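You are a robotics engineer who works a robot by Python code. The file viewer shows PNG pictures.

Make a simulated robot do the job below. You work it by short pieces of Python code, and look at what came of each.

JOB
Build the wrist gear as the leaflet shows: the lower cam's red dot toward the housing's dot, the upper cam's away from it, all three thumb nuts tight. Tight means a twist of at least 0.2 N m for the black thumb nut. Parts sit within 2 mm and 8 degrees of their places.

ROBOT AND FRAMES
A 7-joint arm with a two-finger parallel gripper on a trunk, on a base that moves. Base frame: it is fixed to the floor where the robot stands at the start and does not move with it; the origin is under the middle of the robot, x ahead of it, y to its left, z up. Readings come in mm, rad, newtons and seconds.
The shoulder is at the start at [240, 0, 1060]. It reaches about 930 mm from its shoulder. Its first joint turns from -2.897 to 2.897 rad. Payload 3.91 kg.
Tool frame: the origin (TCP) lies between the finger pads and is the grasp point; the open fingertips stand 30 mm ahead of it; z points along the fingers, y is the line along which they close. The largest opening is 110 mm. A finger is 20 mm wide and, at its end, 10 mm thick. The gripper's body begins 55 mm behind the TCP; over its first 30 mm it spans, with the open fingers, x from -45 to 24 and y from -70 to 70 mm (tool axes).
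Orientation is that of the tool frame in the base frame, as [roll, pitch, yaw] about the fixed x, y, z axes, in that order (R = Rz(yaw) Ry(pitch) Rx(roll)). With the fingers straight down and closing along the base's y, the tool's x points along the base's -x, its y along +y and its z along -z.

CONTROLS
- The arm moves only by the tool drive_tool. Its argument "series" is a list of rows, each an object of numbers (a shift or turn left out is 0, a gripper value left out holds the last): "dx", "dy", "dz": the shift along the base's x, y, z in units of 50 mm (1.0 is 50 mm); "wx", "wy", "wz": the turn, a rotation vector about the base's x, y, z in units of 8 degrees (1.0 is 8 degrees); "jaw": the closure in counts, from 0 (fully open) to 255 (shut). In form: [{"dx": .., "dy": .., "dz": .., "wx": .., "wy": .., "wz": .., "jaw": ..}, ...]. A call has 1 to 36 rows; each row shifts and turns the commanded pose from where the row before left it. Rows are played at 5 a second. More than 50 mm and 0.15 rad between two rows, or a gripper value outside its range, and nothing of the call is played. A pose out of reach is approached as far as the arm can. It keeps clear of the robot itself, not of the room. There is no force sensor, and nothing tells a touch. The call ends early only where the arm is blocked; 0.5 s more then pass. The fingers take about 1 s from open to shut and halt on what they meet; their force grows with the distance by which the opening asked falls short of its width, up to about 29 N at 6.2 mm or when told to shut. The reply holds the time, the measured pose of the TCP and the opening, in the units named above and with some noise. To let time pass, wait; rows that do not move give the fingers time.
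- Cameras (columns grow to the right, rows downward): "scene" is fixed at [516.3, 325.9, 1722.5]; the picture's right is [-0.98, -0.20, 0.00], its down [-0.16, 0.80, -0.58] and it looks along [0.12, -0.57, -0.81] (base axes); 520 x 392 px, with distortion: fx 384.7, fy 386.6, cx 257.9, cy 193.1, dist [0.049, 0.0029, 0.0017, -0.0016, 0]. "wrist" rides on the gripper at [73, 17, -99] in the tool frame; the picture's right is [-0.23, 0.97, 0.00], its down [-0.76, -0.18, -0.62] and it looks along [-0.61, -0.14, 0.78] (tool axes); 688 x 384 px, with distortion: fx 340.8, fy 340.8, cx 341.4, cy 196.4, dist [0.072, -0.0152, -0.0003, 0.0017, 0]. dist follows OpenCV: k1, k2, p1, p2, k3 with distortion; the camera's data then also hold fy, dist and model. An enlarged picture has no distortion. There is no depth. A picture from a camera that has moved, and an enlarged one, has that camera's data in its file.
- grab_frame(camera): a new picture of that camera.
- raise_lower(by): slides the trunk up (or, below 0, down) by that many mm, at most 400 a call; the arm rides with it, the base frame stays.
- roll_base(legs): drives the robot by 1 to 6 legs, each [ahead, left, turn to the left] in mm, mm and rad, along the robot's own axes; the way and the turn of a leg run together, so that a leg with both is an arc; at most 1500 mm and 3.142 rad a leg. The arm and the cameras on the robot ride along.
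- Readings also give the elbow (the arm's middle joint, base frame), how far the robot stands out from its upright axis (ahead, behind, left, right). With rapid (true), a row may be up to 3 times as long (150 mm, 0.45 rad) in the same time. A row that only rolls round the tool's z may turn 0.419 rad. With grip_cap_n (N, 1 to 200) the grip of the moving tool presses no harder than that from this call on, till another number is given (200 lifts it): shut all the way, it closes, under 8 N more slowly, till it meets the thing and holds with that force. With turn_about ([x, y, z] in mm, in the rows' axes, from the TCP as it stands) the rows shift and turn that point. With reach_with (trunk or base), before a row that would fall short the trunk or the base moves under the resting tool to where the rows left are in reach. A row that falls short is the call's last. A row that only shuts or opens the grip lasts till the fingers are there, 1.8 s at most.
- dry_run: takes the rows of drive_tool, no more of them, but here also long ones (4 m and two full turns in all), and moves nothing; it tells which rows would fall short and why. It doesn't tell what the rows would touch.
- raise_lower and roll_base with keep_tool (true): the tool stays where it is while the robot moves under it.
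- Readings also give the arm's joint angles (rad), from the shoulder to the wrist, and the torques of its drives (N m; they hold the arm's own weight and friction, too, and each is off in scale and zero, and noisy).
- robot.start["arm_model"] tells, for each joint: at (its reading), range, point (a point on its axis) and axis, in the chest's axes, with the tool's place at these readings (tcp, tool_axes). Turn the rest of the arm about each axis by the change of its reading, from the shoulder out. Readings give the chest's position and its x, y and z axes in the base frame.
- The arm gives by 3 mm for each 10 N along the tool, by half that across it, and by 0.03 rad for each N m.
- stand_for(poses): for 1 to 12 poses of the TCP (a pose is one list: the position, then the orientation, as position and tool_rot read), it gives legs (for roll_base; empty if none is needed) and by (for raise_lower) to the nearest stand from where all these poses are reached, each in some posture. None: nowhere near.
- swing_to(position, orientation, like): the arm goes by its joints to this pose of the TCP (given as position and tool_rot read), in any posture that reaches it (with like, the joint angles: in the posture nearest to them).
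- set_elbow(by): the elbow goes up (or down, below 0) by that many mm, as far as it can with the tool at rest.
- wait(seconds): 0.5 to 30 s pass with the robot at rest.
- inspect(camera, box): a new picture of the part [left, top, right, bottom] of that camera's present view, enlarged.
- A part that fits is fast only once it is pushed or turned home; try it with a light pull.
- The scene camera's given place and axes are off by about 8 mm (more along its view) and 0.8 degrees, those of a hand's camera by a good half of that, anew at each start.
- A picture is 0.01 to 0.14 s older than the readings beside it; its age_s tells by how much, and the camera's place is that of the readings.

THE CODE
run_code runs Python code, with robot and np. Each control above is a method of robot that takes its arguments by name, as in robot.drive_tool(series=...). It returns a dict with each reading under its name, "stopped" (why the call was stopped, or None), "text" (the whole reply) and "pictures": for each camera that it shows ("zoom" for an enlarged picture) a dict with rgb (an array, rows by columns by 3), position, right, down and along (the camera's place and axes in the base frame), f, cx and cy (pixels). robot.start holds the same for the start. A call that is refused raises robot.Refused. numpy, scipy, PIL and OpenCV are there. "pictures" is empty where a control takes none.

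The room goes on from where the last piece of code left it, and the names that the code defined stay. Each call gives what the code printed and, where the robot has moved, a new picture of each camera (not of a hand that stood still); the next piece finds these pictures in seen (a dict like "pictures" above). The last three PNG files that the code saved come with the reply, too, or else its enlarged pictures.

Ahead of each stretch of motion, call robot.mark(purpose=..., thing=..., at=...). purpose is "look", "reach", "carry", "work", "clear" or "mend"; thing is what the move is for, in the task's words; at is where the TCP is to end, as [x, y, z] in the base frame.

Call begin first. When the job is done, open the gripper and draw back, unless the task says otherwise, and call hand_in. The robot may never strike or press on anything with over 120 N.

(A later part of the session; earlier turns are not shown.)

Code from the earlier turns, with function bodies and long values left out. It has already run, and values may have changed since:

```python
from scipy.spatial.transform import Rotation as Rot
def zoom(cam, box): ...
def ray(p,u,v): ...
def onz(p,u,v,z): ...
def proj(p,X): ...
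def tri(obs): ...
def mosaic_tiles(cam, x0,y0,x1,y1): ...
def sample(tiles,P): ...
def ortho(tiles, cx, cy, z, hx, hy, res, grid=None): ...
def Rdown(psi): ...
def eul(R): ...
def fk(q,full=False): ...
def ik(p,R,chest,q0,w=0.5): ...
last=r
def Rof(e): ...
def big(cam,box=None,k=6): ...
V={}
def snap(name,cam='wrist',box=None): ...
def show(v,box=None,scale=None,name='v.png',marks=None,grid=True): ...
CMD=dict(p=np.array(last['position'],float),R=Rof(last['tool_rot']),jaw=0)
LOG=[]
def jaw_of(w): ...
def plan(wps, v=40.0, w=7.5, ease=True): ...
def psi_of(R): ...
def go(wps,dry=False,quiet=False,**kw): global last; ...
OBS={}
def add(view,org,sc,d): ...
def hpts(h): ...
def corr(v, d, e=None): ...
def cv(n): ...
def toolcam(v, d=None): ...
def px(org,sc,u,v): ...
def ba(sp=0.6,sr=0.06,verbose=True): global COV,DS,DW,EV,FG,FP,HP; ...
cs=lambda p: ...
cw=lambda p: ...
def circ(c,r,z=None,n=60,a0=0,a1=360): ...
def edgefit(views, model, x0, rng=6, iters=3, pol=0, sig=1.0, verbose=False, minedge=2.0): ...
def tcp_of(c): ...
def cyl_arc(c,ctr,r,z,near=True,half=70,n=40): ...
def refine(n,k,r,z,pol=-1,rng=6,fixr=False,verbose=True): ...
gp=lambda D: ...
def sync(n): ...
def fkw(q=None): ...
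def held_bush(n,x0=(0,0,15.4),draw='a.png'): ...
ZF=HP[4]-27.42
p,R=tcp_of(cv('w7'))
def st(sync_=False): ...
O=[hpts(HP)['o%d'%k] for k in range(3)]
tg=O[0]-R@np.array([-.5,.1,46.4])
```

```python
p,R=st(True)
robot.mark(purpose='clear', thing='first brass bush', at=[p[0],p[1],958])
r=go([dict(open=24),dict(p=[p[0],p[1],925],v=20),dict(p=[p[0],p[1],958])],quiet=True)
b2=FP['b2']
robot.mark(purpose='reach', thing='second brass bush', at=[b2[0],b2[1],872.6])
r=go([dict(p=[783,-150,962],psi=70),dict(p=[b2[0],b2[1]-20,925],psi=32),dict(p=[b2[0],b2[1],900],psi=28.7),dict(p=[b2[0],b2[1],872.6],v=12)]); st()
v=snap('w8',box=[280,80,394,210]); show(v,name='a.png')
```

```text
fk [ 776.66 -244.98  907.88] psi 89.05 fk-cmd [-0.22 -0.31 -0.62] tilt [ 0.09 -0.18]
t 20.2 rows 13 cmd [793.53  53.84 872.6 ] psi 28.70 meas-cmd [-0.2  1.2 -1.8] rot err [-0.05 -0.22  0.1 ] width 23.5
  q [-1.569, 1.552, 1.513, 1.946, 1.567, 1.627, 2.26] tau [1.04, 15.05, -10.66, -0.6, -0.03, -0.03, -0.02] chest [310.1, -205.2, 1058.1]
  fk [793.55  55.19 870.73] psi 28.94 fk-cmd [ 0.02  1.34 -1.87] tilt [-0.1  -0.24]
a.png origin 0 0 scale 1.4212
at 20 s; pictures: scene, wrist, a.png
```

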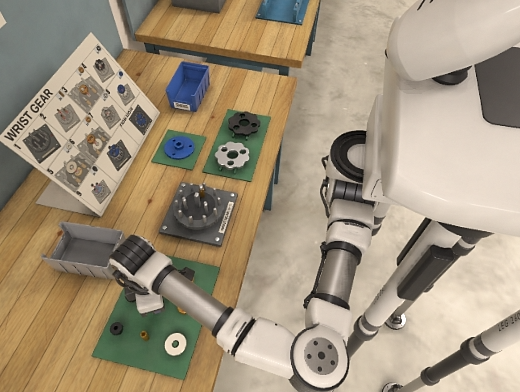

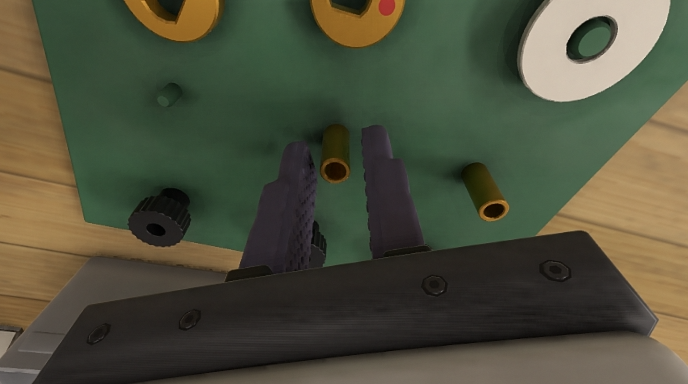

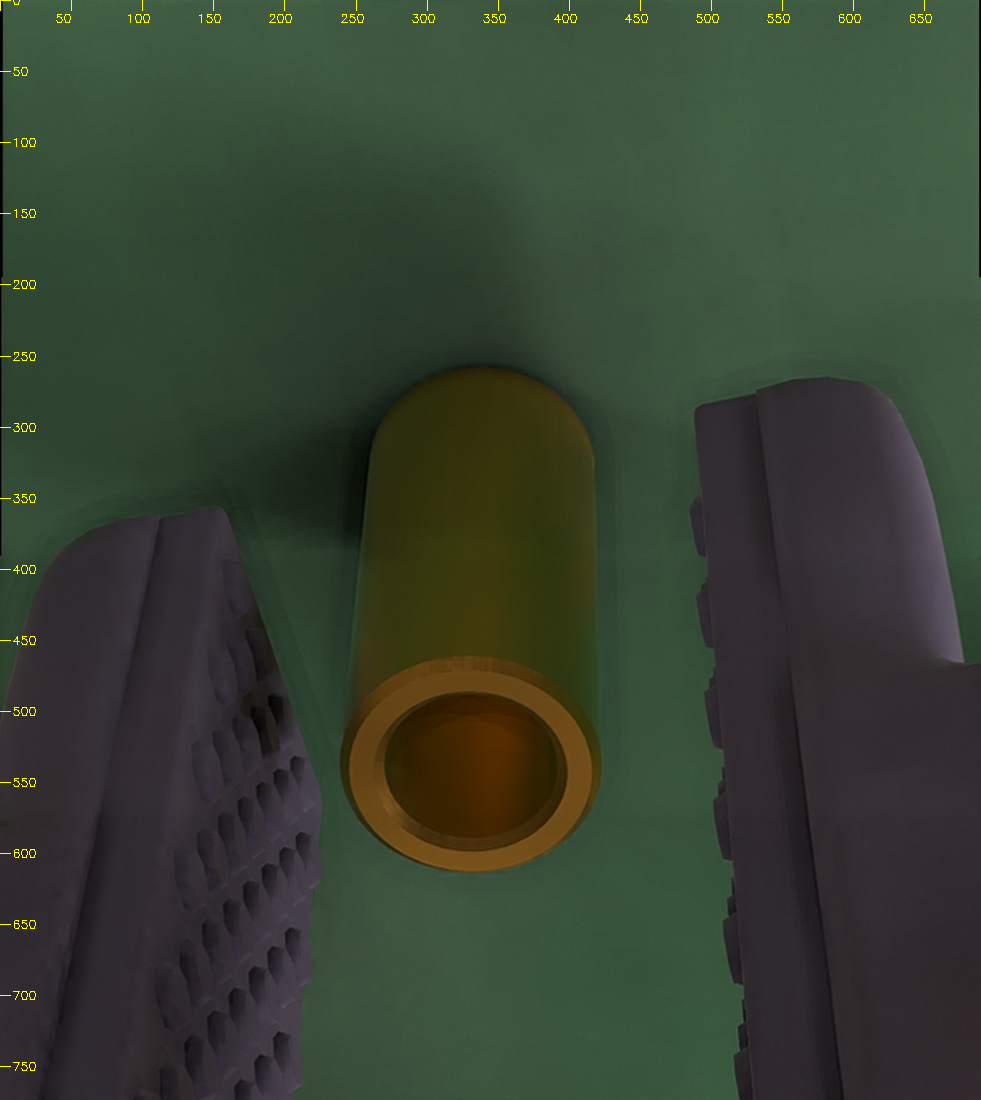

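```python
v=snap('w8',box=[130,0,688,250]); show(v,name='b.png')
p,R=fkw(); bt=R.T@(FP['b2']-p); print('expected',bt)
print(held_bush('w8',x0=bt,draw=None))
s=snap('s1','scene',box=[160,178,245,243]); c=cv('s1')
show(s,name='a.png',scale=2.4,marks=[proj(c,circ(O[0],6.5,ZF+30.5,30)),proj(c,circ(O[0],6.5,ZF,30))])
```

```text
b.png origin 0 0 scale 0.4625
expected [ 0.708 -1.119 13.435]
fit [ 1.2  -0.98] n 54 med px 0.26
fit [ 1.21 -1.01] n 39 med px 0.82
(array([ 1.197, -0.976]), array([ 1.215, -1.008]))
a.png origin 0 0 scale 2.4
at 20 s; pictures: b.png, a.png
```

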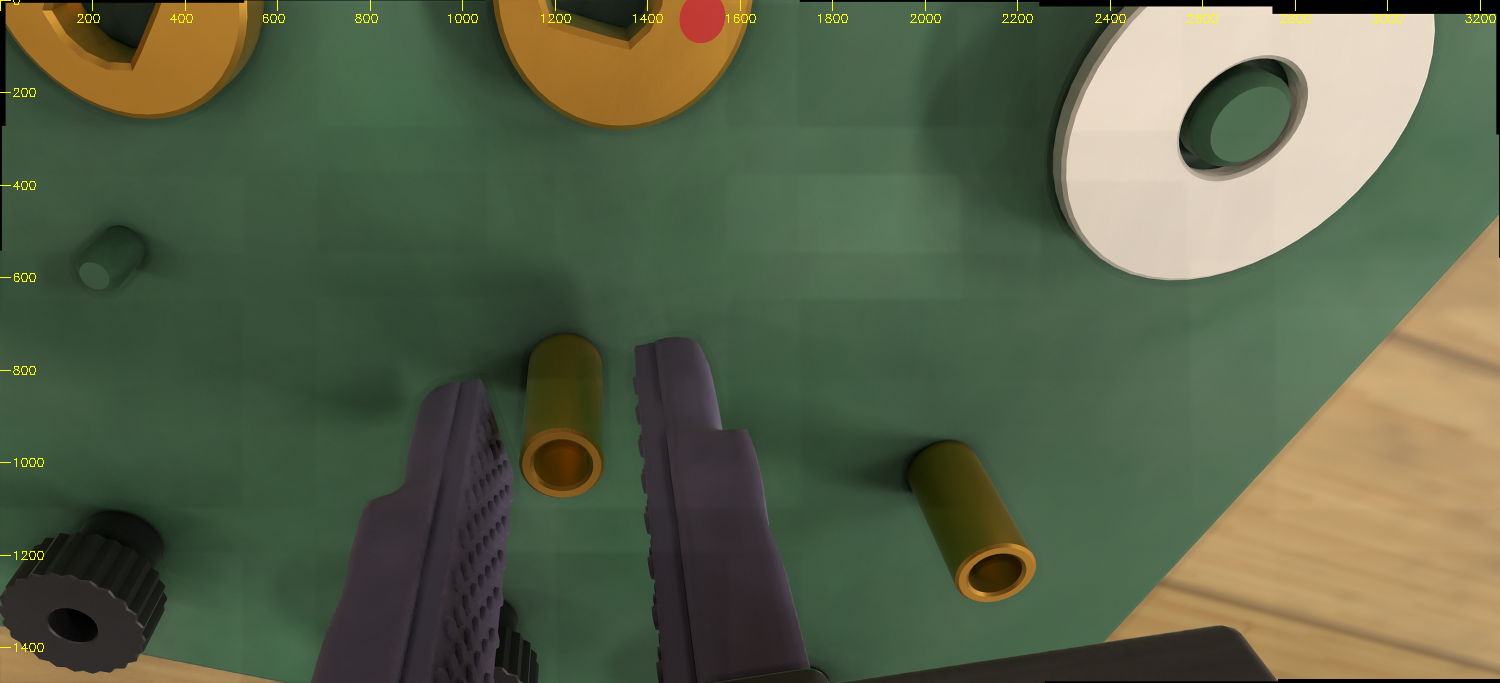

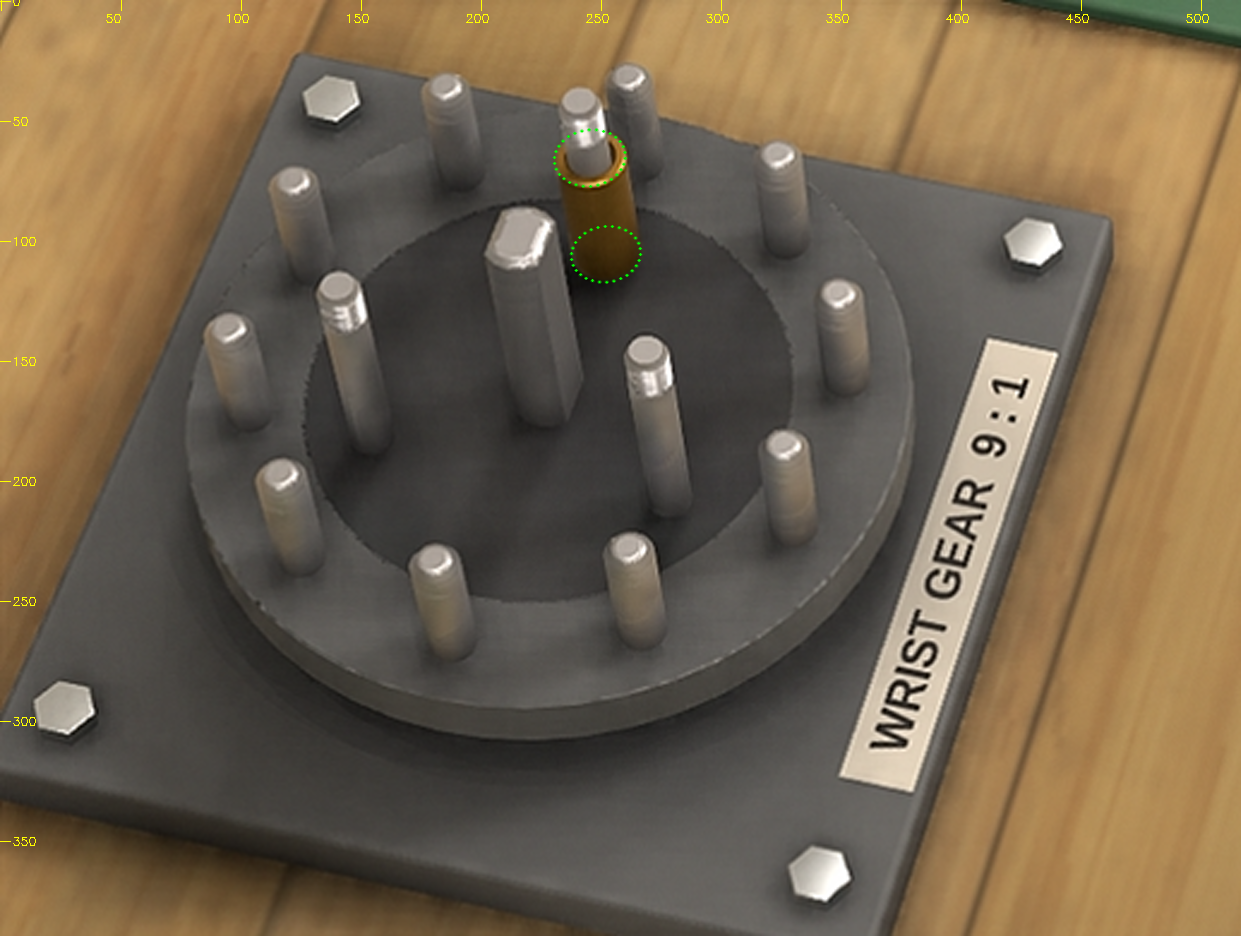

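```python
p,R=st(True)
g=p+R@np.array([1.2,-1.0,0])
r=go([dict(p=g),dict(open=0)]); st(True)
robot.mark(purpose='carry', thing='second brass bush', at=[O[1][0],O[1][1],ZF+44.4])
g=CMD['p'].copy()
r=go([dict(p=g+[0,0,8],v=8),dict(p=g+[0,0,25],v=20),dict(p=[798,-10,945]),dict(p=[804,-140,974]),dict(p=[O[1][0],O[1][1],973]),dict(p=[O[1][0],O[1][1],958.5],v=8)]); st()
v=snap('w9',box=[180,0,500,260]); show(v,name='b.png')
print(held_bush('w9',x0=(0,0,13.4)))
```

```text
fk [793.55  55.19 870.73] psi 28.94 fk-cmd [ 0.02  1.34 -1.87] tilt [-0.1  -0.24]
t 21.0 rows 2 cmd [792.99  53.73 870.74] psi 28.70 meas-cmd [ 0.8 -1.5 -0.4] rot err [-0.05 -0.22  0.1 ] width 11.7
  q [-1.569, 1.552, 1.513, 1.953, 1.567, 1.627, 2.255] tau [1.48, 15.49, -10.48, -1.0, -0.09, 0.07, 0.07] chest [310.1, -205.2, 1058.1]
  fk [792.87  52.83 870.74] psi 28.82 fk-cmd [-0.11 -0.9   0.  ] tilt [-0.08 -0.24]
t 24.0 rows 13 cmd [ 806.59 -195.31  958.5 ] psi 28.70 meas-cmd [1.3 0.8 0.8] rot err [-0.05 -0.22  0.1 ] width 11.7
  q [-1.117, 1.745, 1.361, 2.129, 1.314, 1.649, 1.595] tau [1.15, 13.15, -9.63, -2.27, -0.03, -0.03, 0.02] chest [309.6, -204.5, 1056.4]
  fk [ 806.78 -194.8   961.73] psi 28.97 fk-cmd [0.19 0.52 3.23] tilt [-0.12 -0.25]
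b.png origin 0 0 scale 0.7157
fit [0.3  0.18] n 27 med px 0.48
fit [0.08 0.5 ] n 25 med px 0.87
a.png origin 794 644 scale 2.2
(array([0.303, 0.179]), array([0.081, 0.505]))
at 24 s; pictures: scene, wrist, b.png, a.png
```

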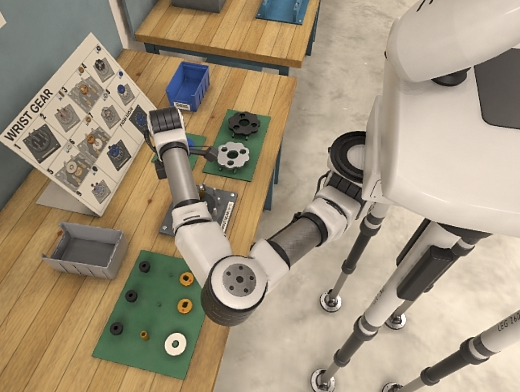

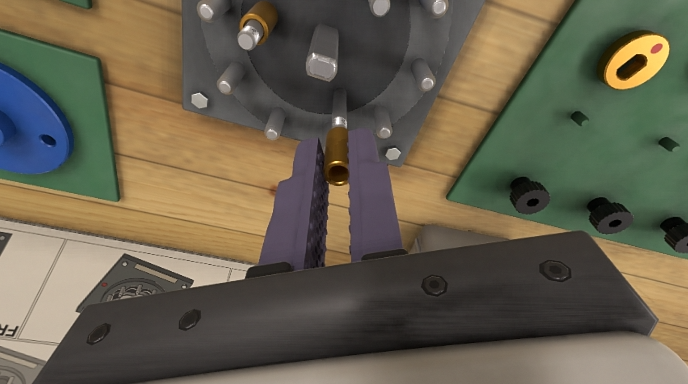

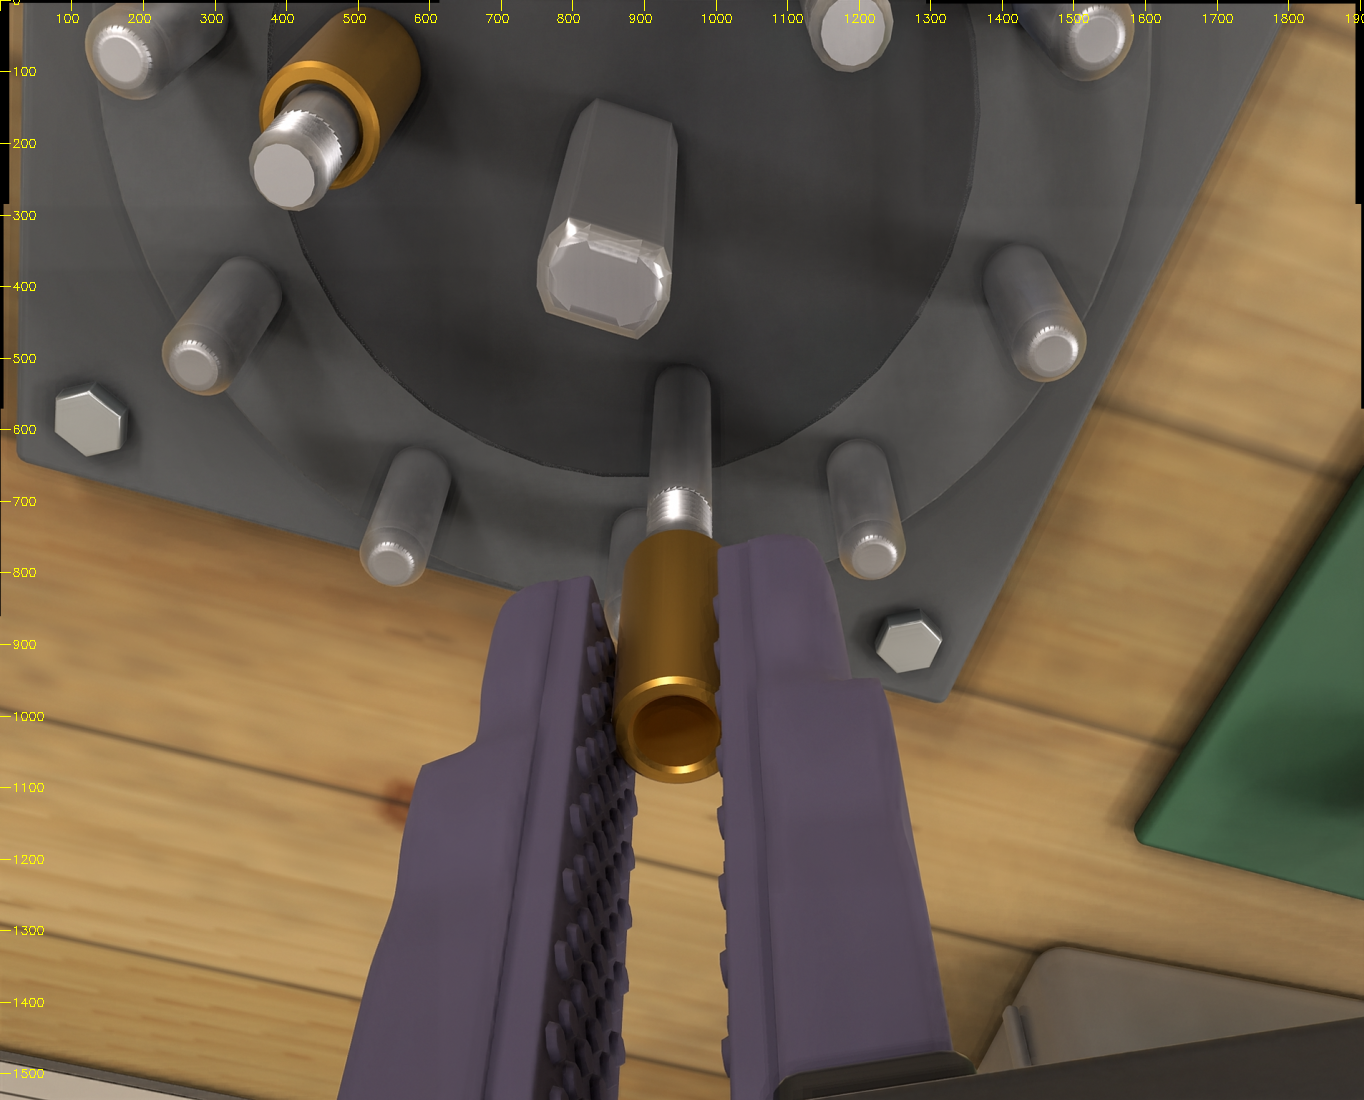

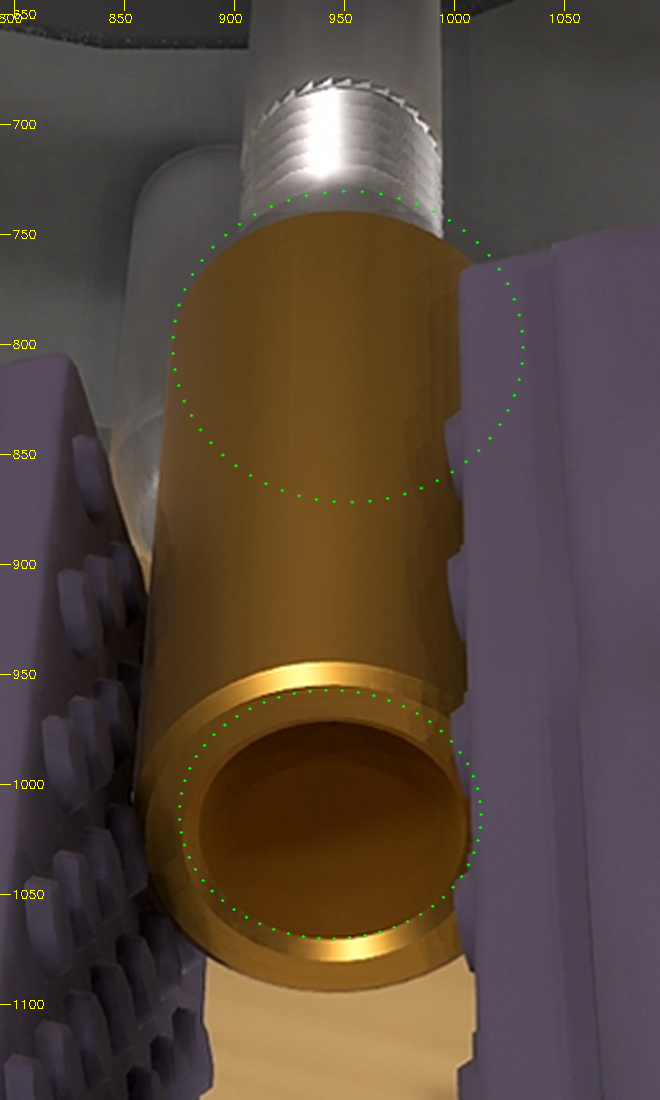

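```python
def fkr(r):
    p,R=fk(np.array(r['joint angles'])); A=np.array(r['chest axes']).T; U,_,Vt=np.linalg.svd(A); A=U@Vt
    return np.array(r['chest position'])+A@p+DCH,A@R
DCH=np.zeros(3)
def fkw(): return fkr(last)
add('w9',(0,0),0.7157,dict(r0=(120,55),r1=(196,364),r2=(392,563),r4=(875,556),r5=(1051,353),r6=(1099,34),o0=(284,175),o2=(852,33),sh=(605,283),bpm=(89,424),bpp=(908,647)))
ba(verbose=False); ZF=HP[4]-27.42; HC=HP[:2].copy(); HY=HP[2]; O=[hpts(HP)['o%d'%k] for k in range(3)]
print(HP[:5],DW)
for n in ('w2','w3','w4','w5','w6','w7','w9'):
    l=[l for l in LOG if np.allclose(l['r']['joint angles'],V[n]['q'])][0]['r']; V[n]['r']=l
    p,R=tcp_of(cv(n)); pf,Rf=fkr(l); print(n,(p-pf).round(2),np.degrees(Rot.from_matrix(R@Rf.T).as_rotvec()).round(2),l['chest axes'][0],l['chest axes'][1])
t=toolcam(V['w9']); x=onz(t,944,1025,13.5); print(x)
xy=held_bush('w9',x0=x); print(xy)
p,R=tcp_of(cv('w9')); print('stud in tool',R.T@(O[1]-p))
```

```text
[ 777.827 -211.252  -91.301   55.     889.53 ] [ 1.578 -2.453 -8.661 -0.274 -0.205 -0.01 ]
w2 [-0.96  0.8   0.16] [ 0.08 -0.06 -0.08] [1.0, -0.0012, -0.0001] [0.0012, 1.0, 0.0001]
w3 [-0.17  0.88  0.1 ] [ 0.04  0.03 -0.06] [1.0, -0.0012, 0.0001] [0.0012, 1.0, 0.0]
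w4 [-0.6   1.38  0.48] [0.09 0.06 0.1 ] [1.0, -0.0012, 0.0] [0.0012, 1.0, -0.0001]
w5 [-0.77  1.4   0.46] [0.12 0.03 0.02] [1.0, -0.0012, 0.0] [0.0012, 1.0, 0.0]
w6 [-0.63  0.73  0.4 ] [ 0.12  0.05 -0.12] [1.0, -0.0012, 0.0] [0.0012, 1.0, 0.0]
w7 [-0.16  0.65  0.17] [0.06 0.01 0.03] [1.0, -0.0012, 0.0] [0.0012, 1.0, -0.0001]
w9 [ 0.07 -0.52 -0.18] [-0.03 -0.   -0.09] [1.0, -0.0012, 0.0] [0.0012, 1.0, 0.0]
[-0.613 -0.008 13.5  ]
fit [-0.93  0.21] n 35 med px 0.61
fit [-0.65  0.11] n 40 med px 0.13
a.png origin 794 644 scale 2.2
(array([-0.929,  0.208]), array([-0.651,  0.113]))
stud in tool [ 0.17   0.222 49.481]
at 24 s; pictures: a.png
```

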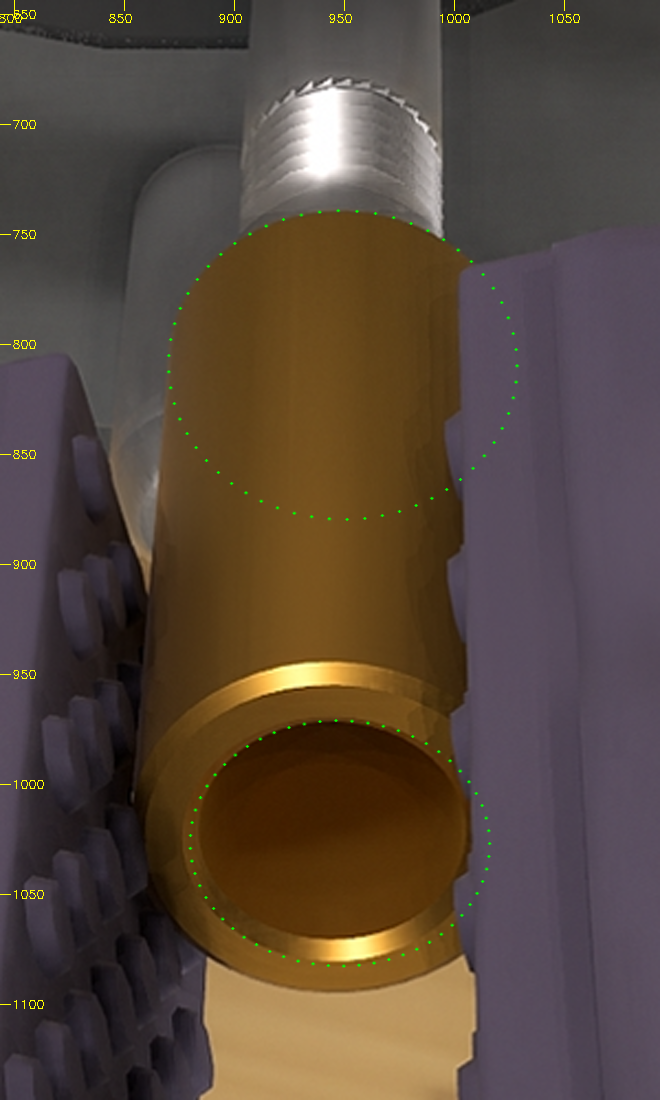

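```python
def sync(n):
    global DCH
    p,R=tcp_of(cv(n)); print('true',p.round(2),'psi %.2f'%psi_of(R),'tilt',np.degrees(Rot.from_matrix(R@Rdown(psi_of(R)).T).as_rotvec())[:2].round(2),'true-cmd',(p-CMD['p']).round(2)); CMD['p']=p.copy()
    DCH=DCH+p-fkw()[0]; return p,R
p,R=sync('w9')
tg=O[1]-R@np.array([-.65,.1,44.5]); print(tg)
robot.mark(purpose='carry', thing='second brass bush', at=[tg[0],tg[1],ZF+44.4])
r=go([dict(p=[tg[0],tg[1],956.5]),dict(p=[tg[0],tg[1],945],v=4)]); p,R=st()
if abs(p[2]-945)<1.5:
    CMD['p']=p.copy()
    r=go([dict(p=[tg[0],tg[1],938],v=8),dict(p=[tg[0],tg[1],912],v=10),dict(p=[tg[0],tg[1],ZF+44.2],v=4)]); st()
z=zoom('wrist',[280,100,394,210])
```

```text
true [ 806.76 -195.41  959.45] psi 28.81 tilt [-0.15 -0.25] true-cmd [ 0.17 -0.1   0.95]
[ 806.009 -195.712  954.464]
t 25.3 rows 4 cmd [ 806.01 -195.71  945.  ] psi 28.70 meas-cmd [ 0.9 -1.   1.6] rot err [-0.17  0.23  0.15] width 11.7
  q [-1.114, 1.73, 1.391, 2.135, 1.337, 1.635, 1.595] tau [1.46, 13.64, -9.66, -3.53, 0.74, -0.37, 0.05] chest [309.3, -204.5, 1056.4]
  fk [ 806.79 -195.75  945.92] psi 28.78 fk-cmd [ 0.78 -0.04  0.92] tilt [-0.09  0.12]
t 26.7 rows 6 cmd [ 806.01 -195.71  906.31] psi 28.70 meas-cmd [ 1.   0.6 -0.5] rot err [-0.13 -0.07  0.04] width 11.7
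  q [-1.117, 1.684, 1.475, 2.164, 1.422, 1.585, 1.583] tau [1.31, 12.9, -8.56, -1.59, 0.07, -0.11, -0.05] chest [309.4, -204.5, 1056.5]
  fk [ 805.87 -195.8   906.25] psi 28.87 fk-cmd [-0.14 -0.09 -0.06] tilt [-0.11  0.02]
at 27 s; pictures: scene, wrist, 303_zoom.png
```

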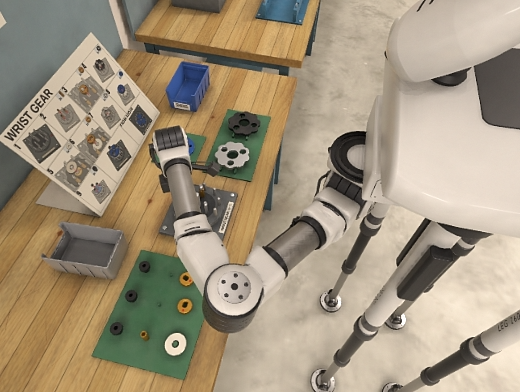

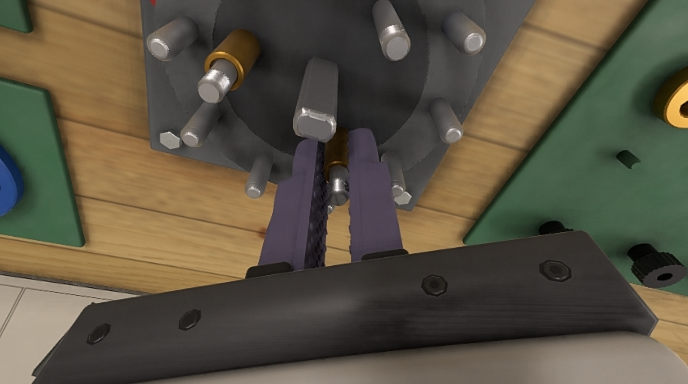

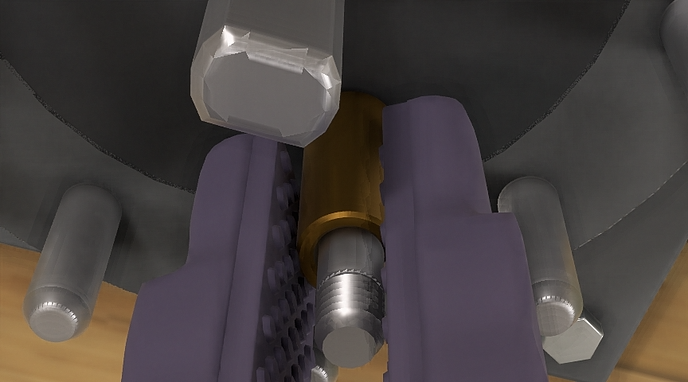

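```python
add('s0',(420,1000),2,dict(b3=(154,890))); add('w8',(0,0),0.4625,dict(b3=(995,573)))
refine('s0','b3',4.6,857.1,1,3)
b3=onz(cv('s0'),*OBS['s0']['b3'],FP['b2'][2]); print(b3); OBS.pop('w8')
p,R=st(True)
robot.mark(purpose='clear', thing='second brass bush', at=[p[0],p[1],958])
r=go([dict(open=24),dict(p=[p[0],p[1],925],v=20),dict(p=[p[0],p[1],956])],quiet=True)
robot.mark(purpose='reach', thing='third brass bush', at=[b3[0],b3[1],872])
r=go([dict(p=[803,-130,962],psi=55,w=8),dict(p=[b3[0],b3[1]-20,925],psi=135,w=8),dict(p=[b3[0],b3[1],900],psi=148.7),dict(p=[b3[0],b3[1],872],v=12)]); p,R=st()
v=snap('w10',box=[180,0,600,250]); show(v,name='b.png')
bt=R.T@(b3-p); print('expected',bt)
print(held_bush('w10',x0=bt))
```

```text
fit [795.38 128.57   4.43] n 60 med px 0.25
s0 b3 moved [-0.6  0.5]
[795.269 128.649 857.429]
  fk [ 805.87 -195.8   906.25] psi 28.87 fk-cmd [-0.14 -0.09 -0.06] tilt [-0.11  0.02]
t 32.5 rows 19 cmd [795.27 128.65 872.  ] psi 148.70 meas-cmd [ 0.6  1.1 -2.4] rot err [-0.09 -0.21  0.02] width 23.9
  q [-1.6, 1.688, 1.625, 1.77, 1.466, 1.494, 0.382] tau [1.26, 16.44, -10.69, -1.79, -0.03, -0.03, 0.08] chest [310.1, -203.9, 1058.6]
  fk [795.64 129.89 869.98] psi 148.72 fk-cmd [ 0.37  1.24 -2.02] tilt [-0.03 -0.05]
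b.png origin 0 0 scale 0.6058
expected [ 0.314  1.25  12.552]
fit [1.17 1.52] n 60 med px 0.27
fit [1.02 1.45] n 36 med px 0.53
a.png origin 794 644 scale 2.2
(array([1.171, 1.516]), array([1.019, 1.453]))
at 32 s; pictures: scene, wrist, b.png, a.png
```

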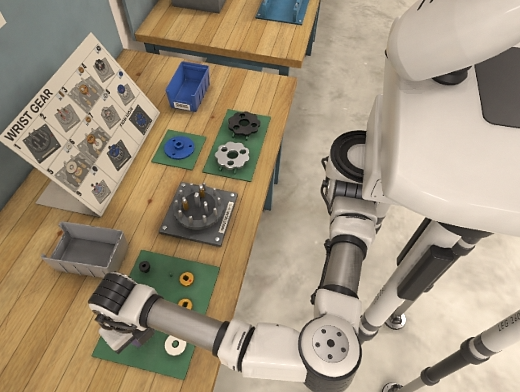

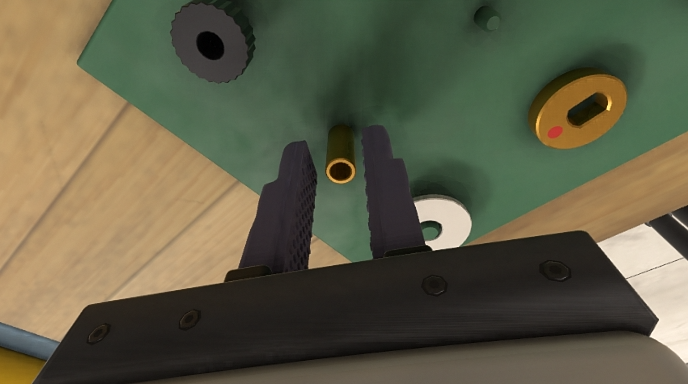

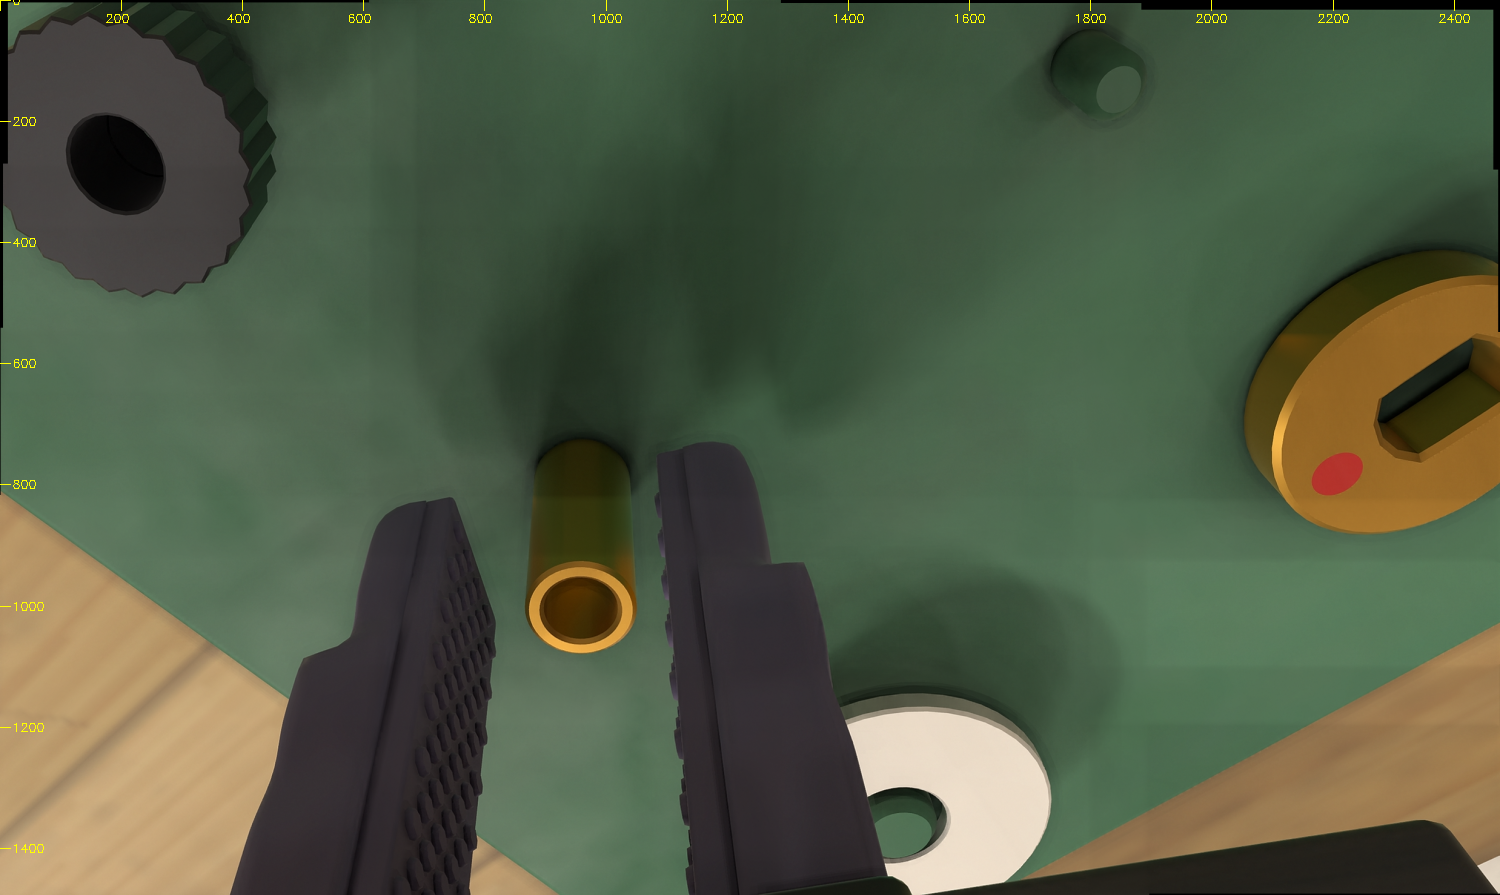

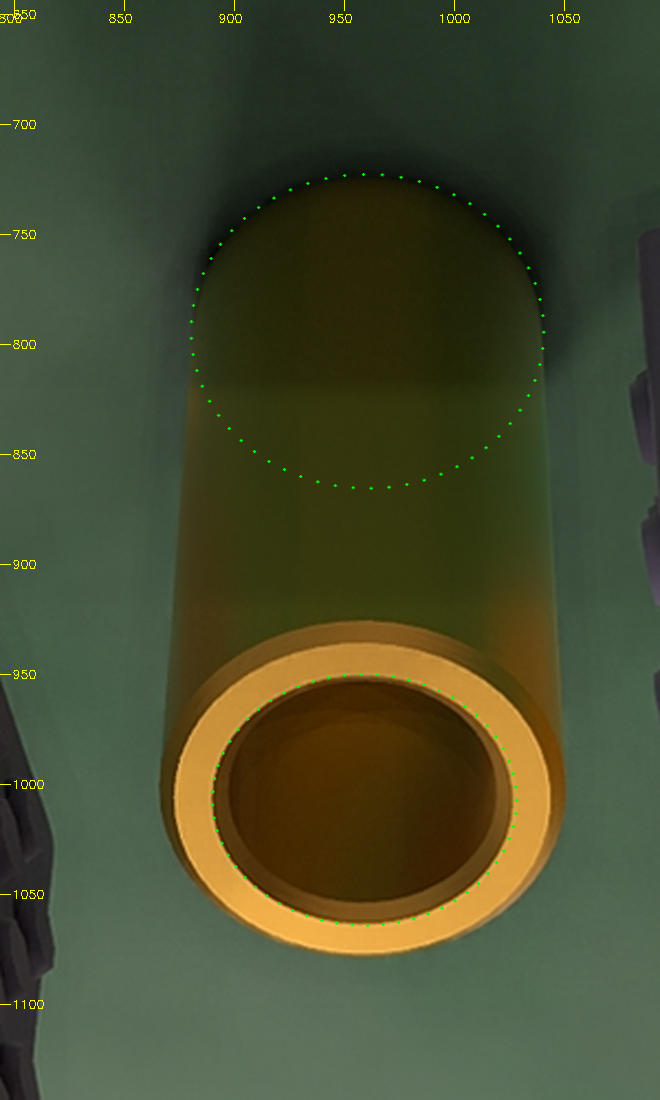

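```python
p,R=st(True)
g=p+R@np.array([0.9,1.3,0])
r=go([dict(p=g),dict(open=0)]); st(True)
robot.mark(purpose='carry', thing='third brass bush', at=[O[2][0],O[2][1],ZF+43.6])
g=CMD['p'].copy()
r=go([dict(p=g+[0,0,8],v=8),dict(p=g+[0,0,25],v=20),dict(p=[785,60,945]),dict(p=[755,-140,973]),dict(p=[O[2][0],O[2][1],972]),dict(p=[O[2][0],O[2][1],957.5],v=8)]); st()
v=snap('w11',box=[180,0,500,260]); show(v,name='b.png')
print(held_bush('w11',x0=(0,0,12.6)))
```

```text
fk [795.64 129.89 869.98] psi 148.72 fk-cmd [ 0.37  1.24 -2.02] tilt [-0.03 -0.05]
t 33.3 rows 2 cmd [795.73 128.31 869.98] psi 148.70 meas-cmd [0.5 0.4 0. ] rot err [-0.09 -0.21  0.02] width 11.7
  q [-1.599, 1.688, 1.625, 1.772, 1.466, 1.492, 0.379] tau [1.22, 16.77, -11.09, -1.91, -0.14, 0.07, 0.05] chest [310.2, -203.9, 1058.6]
  fk [796.38 128.69 869.9 ] psi 148.72 fk-cmd [ 0.64  0.38 -0.08] tilt [-0.05 -0.15]
t 36.7 rows 15 cmd [ 749.68 -194.14  957.5 ] psi 148.70 meas-cmd [-4.2 -1.3  0.6] rot err [-0.09 -0.21  0.02] width 11.7
  q [-1.253, 1.873, 1.374, 2.325, 1.22, 1.501, -0.546] tau [1.66, 11.97, -8.65, -3.82, 0.0, -0.06, -0.01] chest [309.5, -206.0, 1061.3]
  fk [ 745.53 -197.32  957.61] psi 148.76 fk-cmd [-4.15 -3.18  0.11] tilt [-0.05 -0.16]
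b.png origin 0 0 scale 0.7157
fit [-0.13  0.18] n 19 med px 0.49
fit [-0.12  0.11] n 40 med px 0.23
a.png origin 794 644 scale 2.2
(array([-0.125,  0.181]), array([-0.119,  0.114]))
at 37 s; pictures: scene, wrist, b.png, a.png
```

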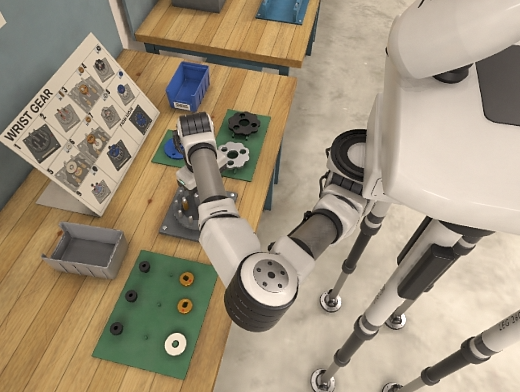

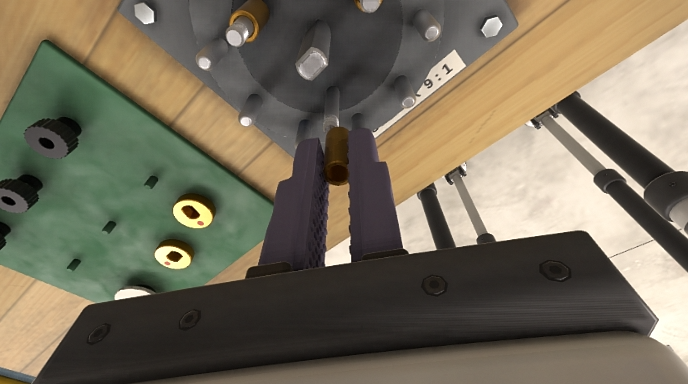

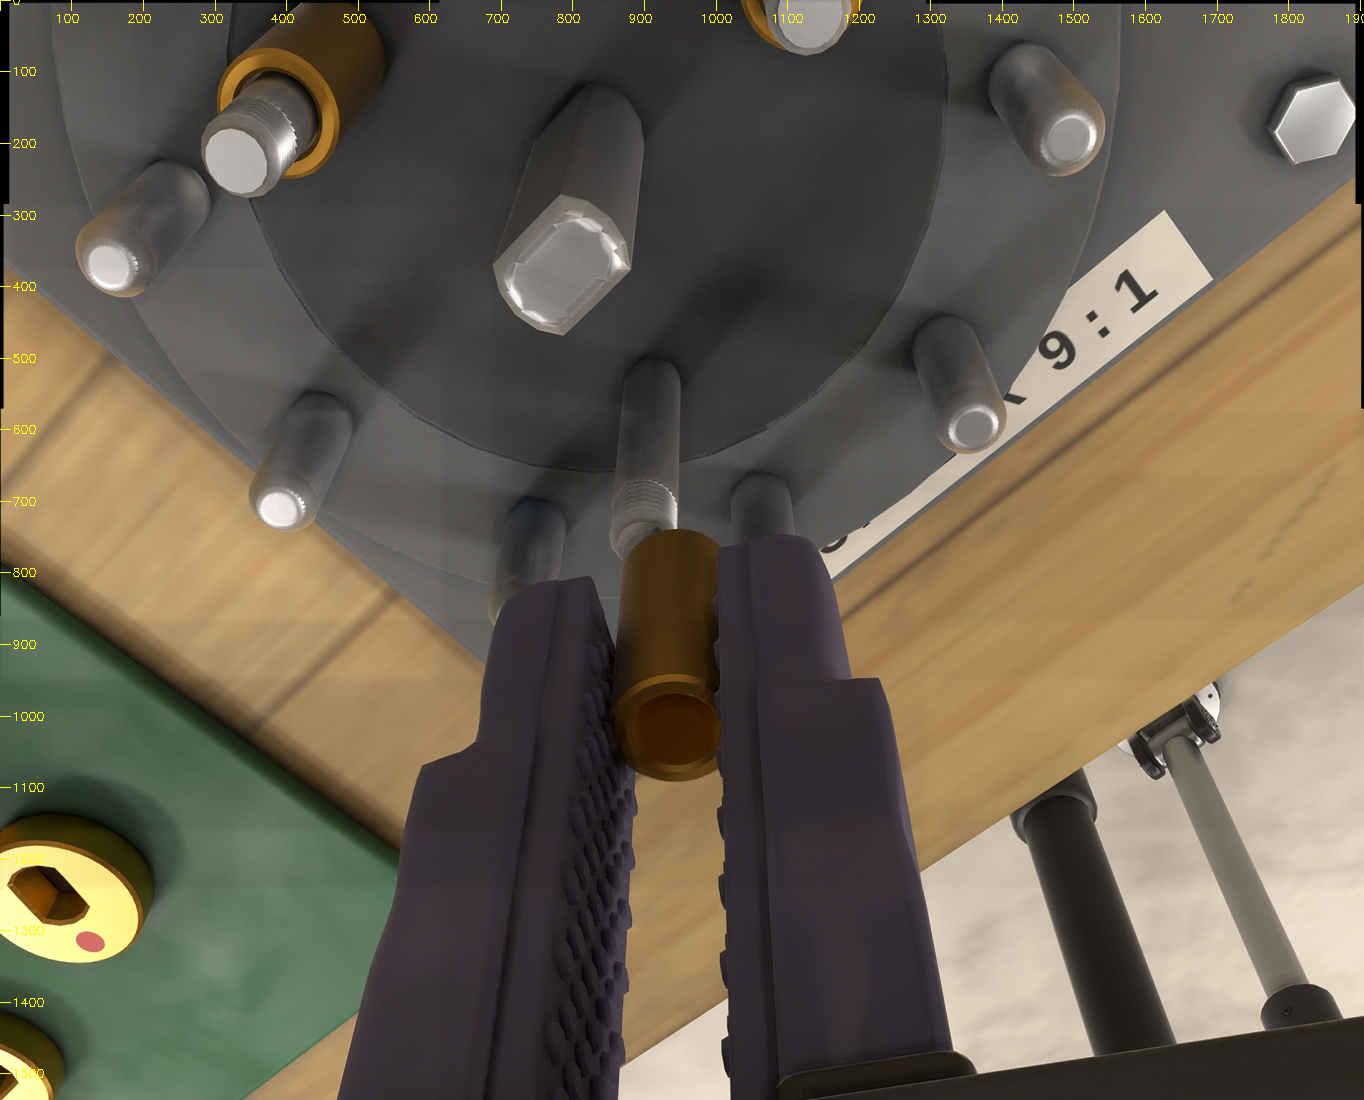

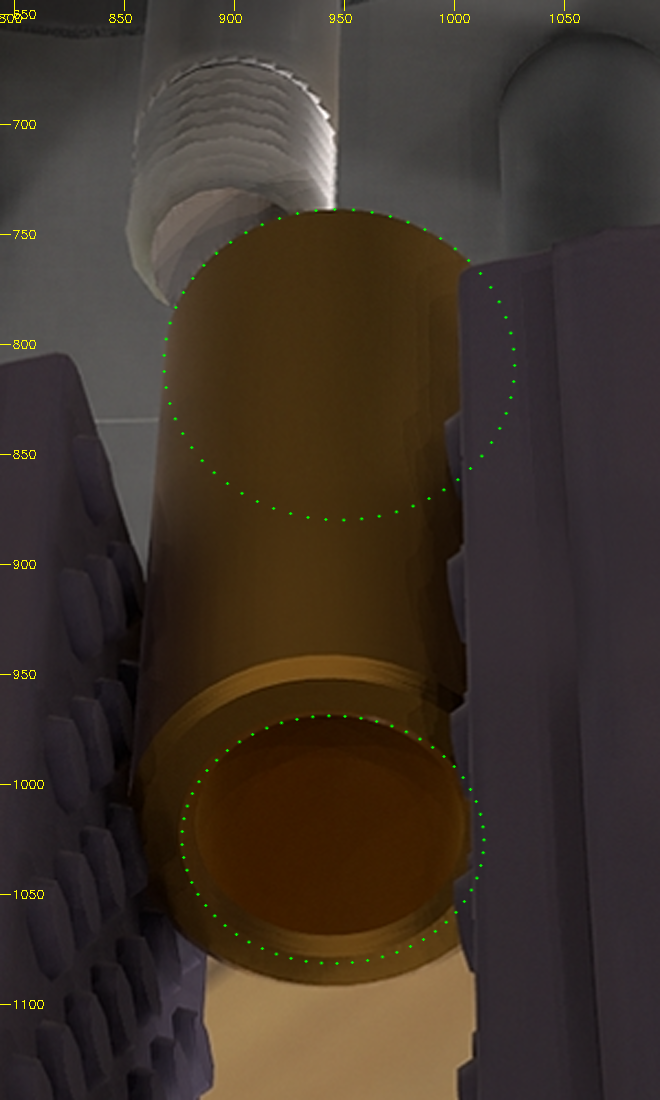

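```python
add('w11',(0,0),0.7157,dict(r4=(109,265),r5=(281,508),r8=(972,427),r9=(1068,137),o1=(237,161),sh=(561,273),l0=(1213,280),l1=(1164,210),bmm=(1315,121)))
ba(); ZF=HP[4]-27.42; HC=HP[:2].copy(); HY=HP[2]; O=[hpts(HP)['o%d'%k] for k in range(3)]
print('fk',fkw()[0]); p,R=sync('w11'); print('stud in tool',R.T@(O[2]-p))
for l in LOG: print(l['r']['clock'],l['r']['chest position'],l['r']['robot x, y, heading'],l['r']['trunk travel left (down, up)'],(np.array(l['r']['position'])-fk(np.array(l['r']['joint angles']))[0]).round(1))
```

```text
w3 rms px 1.44 worst sh 4.1 [ 0.38  1.55  0.09 -0.02 -0.01 -0.06]
w2 rms px 0.61 worst o0 1.6 [ 0.4   0.5  -1.47  0.04  0.01 -0.02]
s0 rms px 0.36 worst r4 0.9 
w1 rms px 0.62 worst r0 1.7 [-0.   -0.3   0.06 -0.04 -0.04  0.02]
w4 rms px 0.20 worst dB 0.5 [ 0.06  0.59  0.24  0.03  0.01 -0.02]
w5 rms px 0.10 worst dA 0.1 [ 0.11  0.02  0.02 -0.   -0.01 -0.01]
w6 rms px 0.11 worst dB 0.2 [ 0.38 -0.27 -0.25 -0.02 -0.02  0.01]
w7 rms px 1.09 worst r2 2.4 [ 0.11 -1.32  0.07  0.02  0.11  0.07]
w9 rms px 2.55 worst r6 5.5 [-1.28 -0.14  0.56 -0.08  0.01 -0.  ]
w11 rms px 1.09 worst sh 2.6 [-0.48 -0.47  0.33  0.   -0.02  0.01]
finger w3 10 -1 [-0.8  0.6]
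finger w3 -10 -1 [-0.  -1.2]
finger w3 10 1 [ 0.2 -0.9]
finger w4 10 -1 [ 0.7 -0.4]
finger w4 -10 -1 [0.6 1.8]
finger w4 10 1 [-0.2 -0.2]
{'x': 777.95, 'y': -211.06, 'yaw': -91.3, 'Rr': 55.0, 'zr': 889.21, 'Ro': 32.95, 'zo': 909.66, 'zs': 912.72, 'b': 71.91, 'zb': 837.26, 'zl': 834.2, 'la': 82.82, 'lb': 68.9, 'lc': 49.92, 'oyaw': -0.03}
sd [0.27 0.33 0.07 0.04 0.53 0.04 0.53 0.54 0.07 0.56 0.56 0.09 0.08 0.06 0.06]
DW [ 1.578 -2.38  -8.431 -0.241 -0.203 -0.006] [0.16 0.16 0.48 0.04 0.05 0.06]
DS [-3.426  1.57   7.158  0.499  0.669 -1.005] FG [0.758 9.616]
{'b1': [792.1, -20.9, 857.1], 'b2': [793.7, 54.1, 857.1], 'dA': [740.7, -14.2, 836.7], 'dB': [734.1, 56.5, 836.7], 'n1': [856.9, -22.5, 851.1]}
fk [ 745.527 -197.318  957.614]
true [ 745.76 -195.57  958.03] psi 148.72 tilt [-0.1  -0.11] true-cmd [-3.92 -1.43  0.53]
stud in tool [ 2.49  -3.525 48.377]
5.0 [310.3, -205.3, 1058.0] [168.0, -205.1, 0.001] [-575.0, 107.0] [ 310.1 -207.1 1057.6]
6.7 [310.1, -205.2, 1058.1] [168.0, -205.1, 0.001] [-575.0, 107.0] [ 310.  -205.7 1058.7]
8.5 [310.2, -205.2, 1058.1] [168.0, -205.1, 0.001] [-575.0, 107.0] [ 310.2 -205.1 1058.2]
9.7 [310.2, -205.2, 1058.1] [167.9, -205.1, 0.001] [-575.0, 107.0] [ 309.4 -205.2 1057.5]
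10.6 [310.2, -205.2, 1058.1] [168.0, -205.1, 0.001] [-575.0, 107.0] [ 310.1 -205.3 1056.8]
13.2 [310.1, -205.1, 1058.1] [167.9, -205.1, 0.001] [-575.0, 107.0] [ 310.4 -204.5 1059.6]
14.2 [310.0, -205.4, 1058.1] [167.9, -205.2, 0.001] [-575.0, 107.0] [ 309.9 -205.8 1057.7]
15.7 [310.1, -205.1, 1058.2] [168.0, -205.1, 0.001] [-575.0, 107.0] [ 310.1 -205.6 1058.8]
17.2 [310.1, -205.2, 1058.0] [167.9, -205.1, 0.001] [-575.0, 107.0] [ 309.3 -204.7 1059. ]
20.2 [310.1, -205.2, 1058.1] [168.0, -205.1, 0.001] [-575.0, 107.0] [ 309.4 -205.2 1058.6]
21.0 [310.1, -205.2, 1058.1] [168.0, -205.1, 0.001] [-575.0, 107.0] [ 310.6 -205.6 1058.1]
24.0 [309.6, -204.5, 1056.4] [168.0, -205.1, 0.001] [-575.0, 107.0] [ 310.8 -204.7 1056.1]
25.3 [309.3, -204.5, 1056.4] [167.9, -205.1, 0.001] [-575.0, 107.0] [ 309.5 -206.6 1057.1]
26.7 [309.4, -204.5, 1056.5] [168.0, -205.1, 0.001] [-575.0, 107.0] [ 310.6 -204.9 1056. ]
28.2 [310.2, -203.9, 1058.6] [167.9, -205.1, 0.001] [-575.0, 107.0] [ 309.7 -206.9 1058.8]
32.5 [310.1, -203.9, 1058.6] [168.0, -205.1, 0.001] [-575.0, 107.0] [ 310.8 -205.2 1058. ]
33.3 [310.2, -203.9, 1058.6] [168.0, -205.1, 0.001] [-575.0, 107.0] [ 310.5 -205.  1058.5]
36.7 [309.5, -206.0, 1061.3] [168.0, -205.2, 0.001] [-575.0, 107.0] [ 309.6 -205.1 1061.6]
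at 37 s; pictures: none, as the robot has not moved
```

```python
def fkr(r):
    p,R=fk(np.array(r['joint angles'])); A=Rot.from_euler('z',0.0004).as_matrix()
    return np.array([310.0,-205.2,r['chest position'][2]])+A@p+DCH,A@R
DCH=np.zeros(3)
p,R=sync('w11'); print(DCH)
tg=O[2]-R@np.array([-.12,.1,43.6]); print(tg)
r=go([dict(p=[tg[0],tg[1],955.0],n=2)]); p,R=st()
print('stud in tool',R.T@(O[2]-p))
z=zoom('wrist',[280,80,394,190])
```

```text
true [ 745.76 -195.57  958.03] psi 148.72 tilt [-0.1  -0.11] true-cmd [0. 0. 0.]
[-0.188 -0.263  0.241]
[ 749.878 -193.835  953.262]
t 37.5 rows 2 cmd [ 749.88 -193.84  955.  ] psi 148.70 meas-cmd [ 2.1 -0.1  1.1] rot err [-0.11 -0.    0.02] width 11.7
  q [-1.248, 1.869, 1.388, 2.311, 1.23, 1.499, -0.534] tau [1.12, 11.94, -9.29, -3.27, -0.03, -0.01, -0.05] chest [309.5, -206.0, 1061.3]
  fk [ 750.94 -193.45  955.07] psi 148.83 fk-cmd [1.06 0.39 0.07] tilt [-0.07 -0.09]
stud in tool [-0.804  0.99  45.402]
at 37 s; pictures: scene, wrist, 347_zoom.png
```

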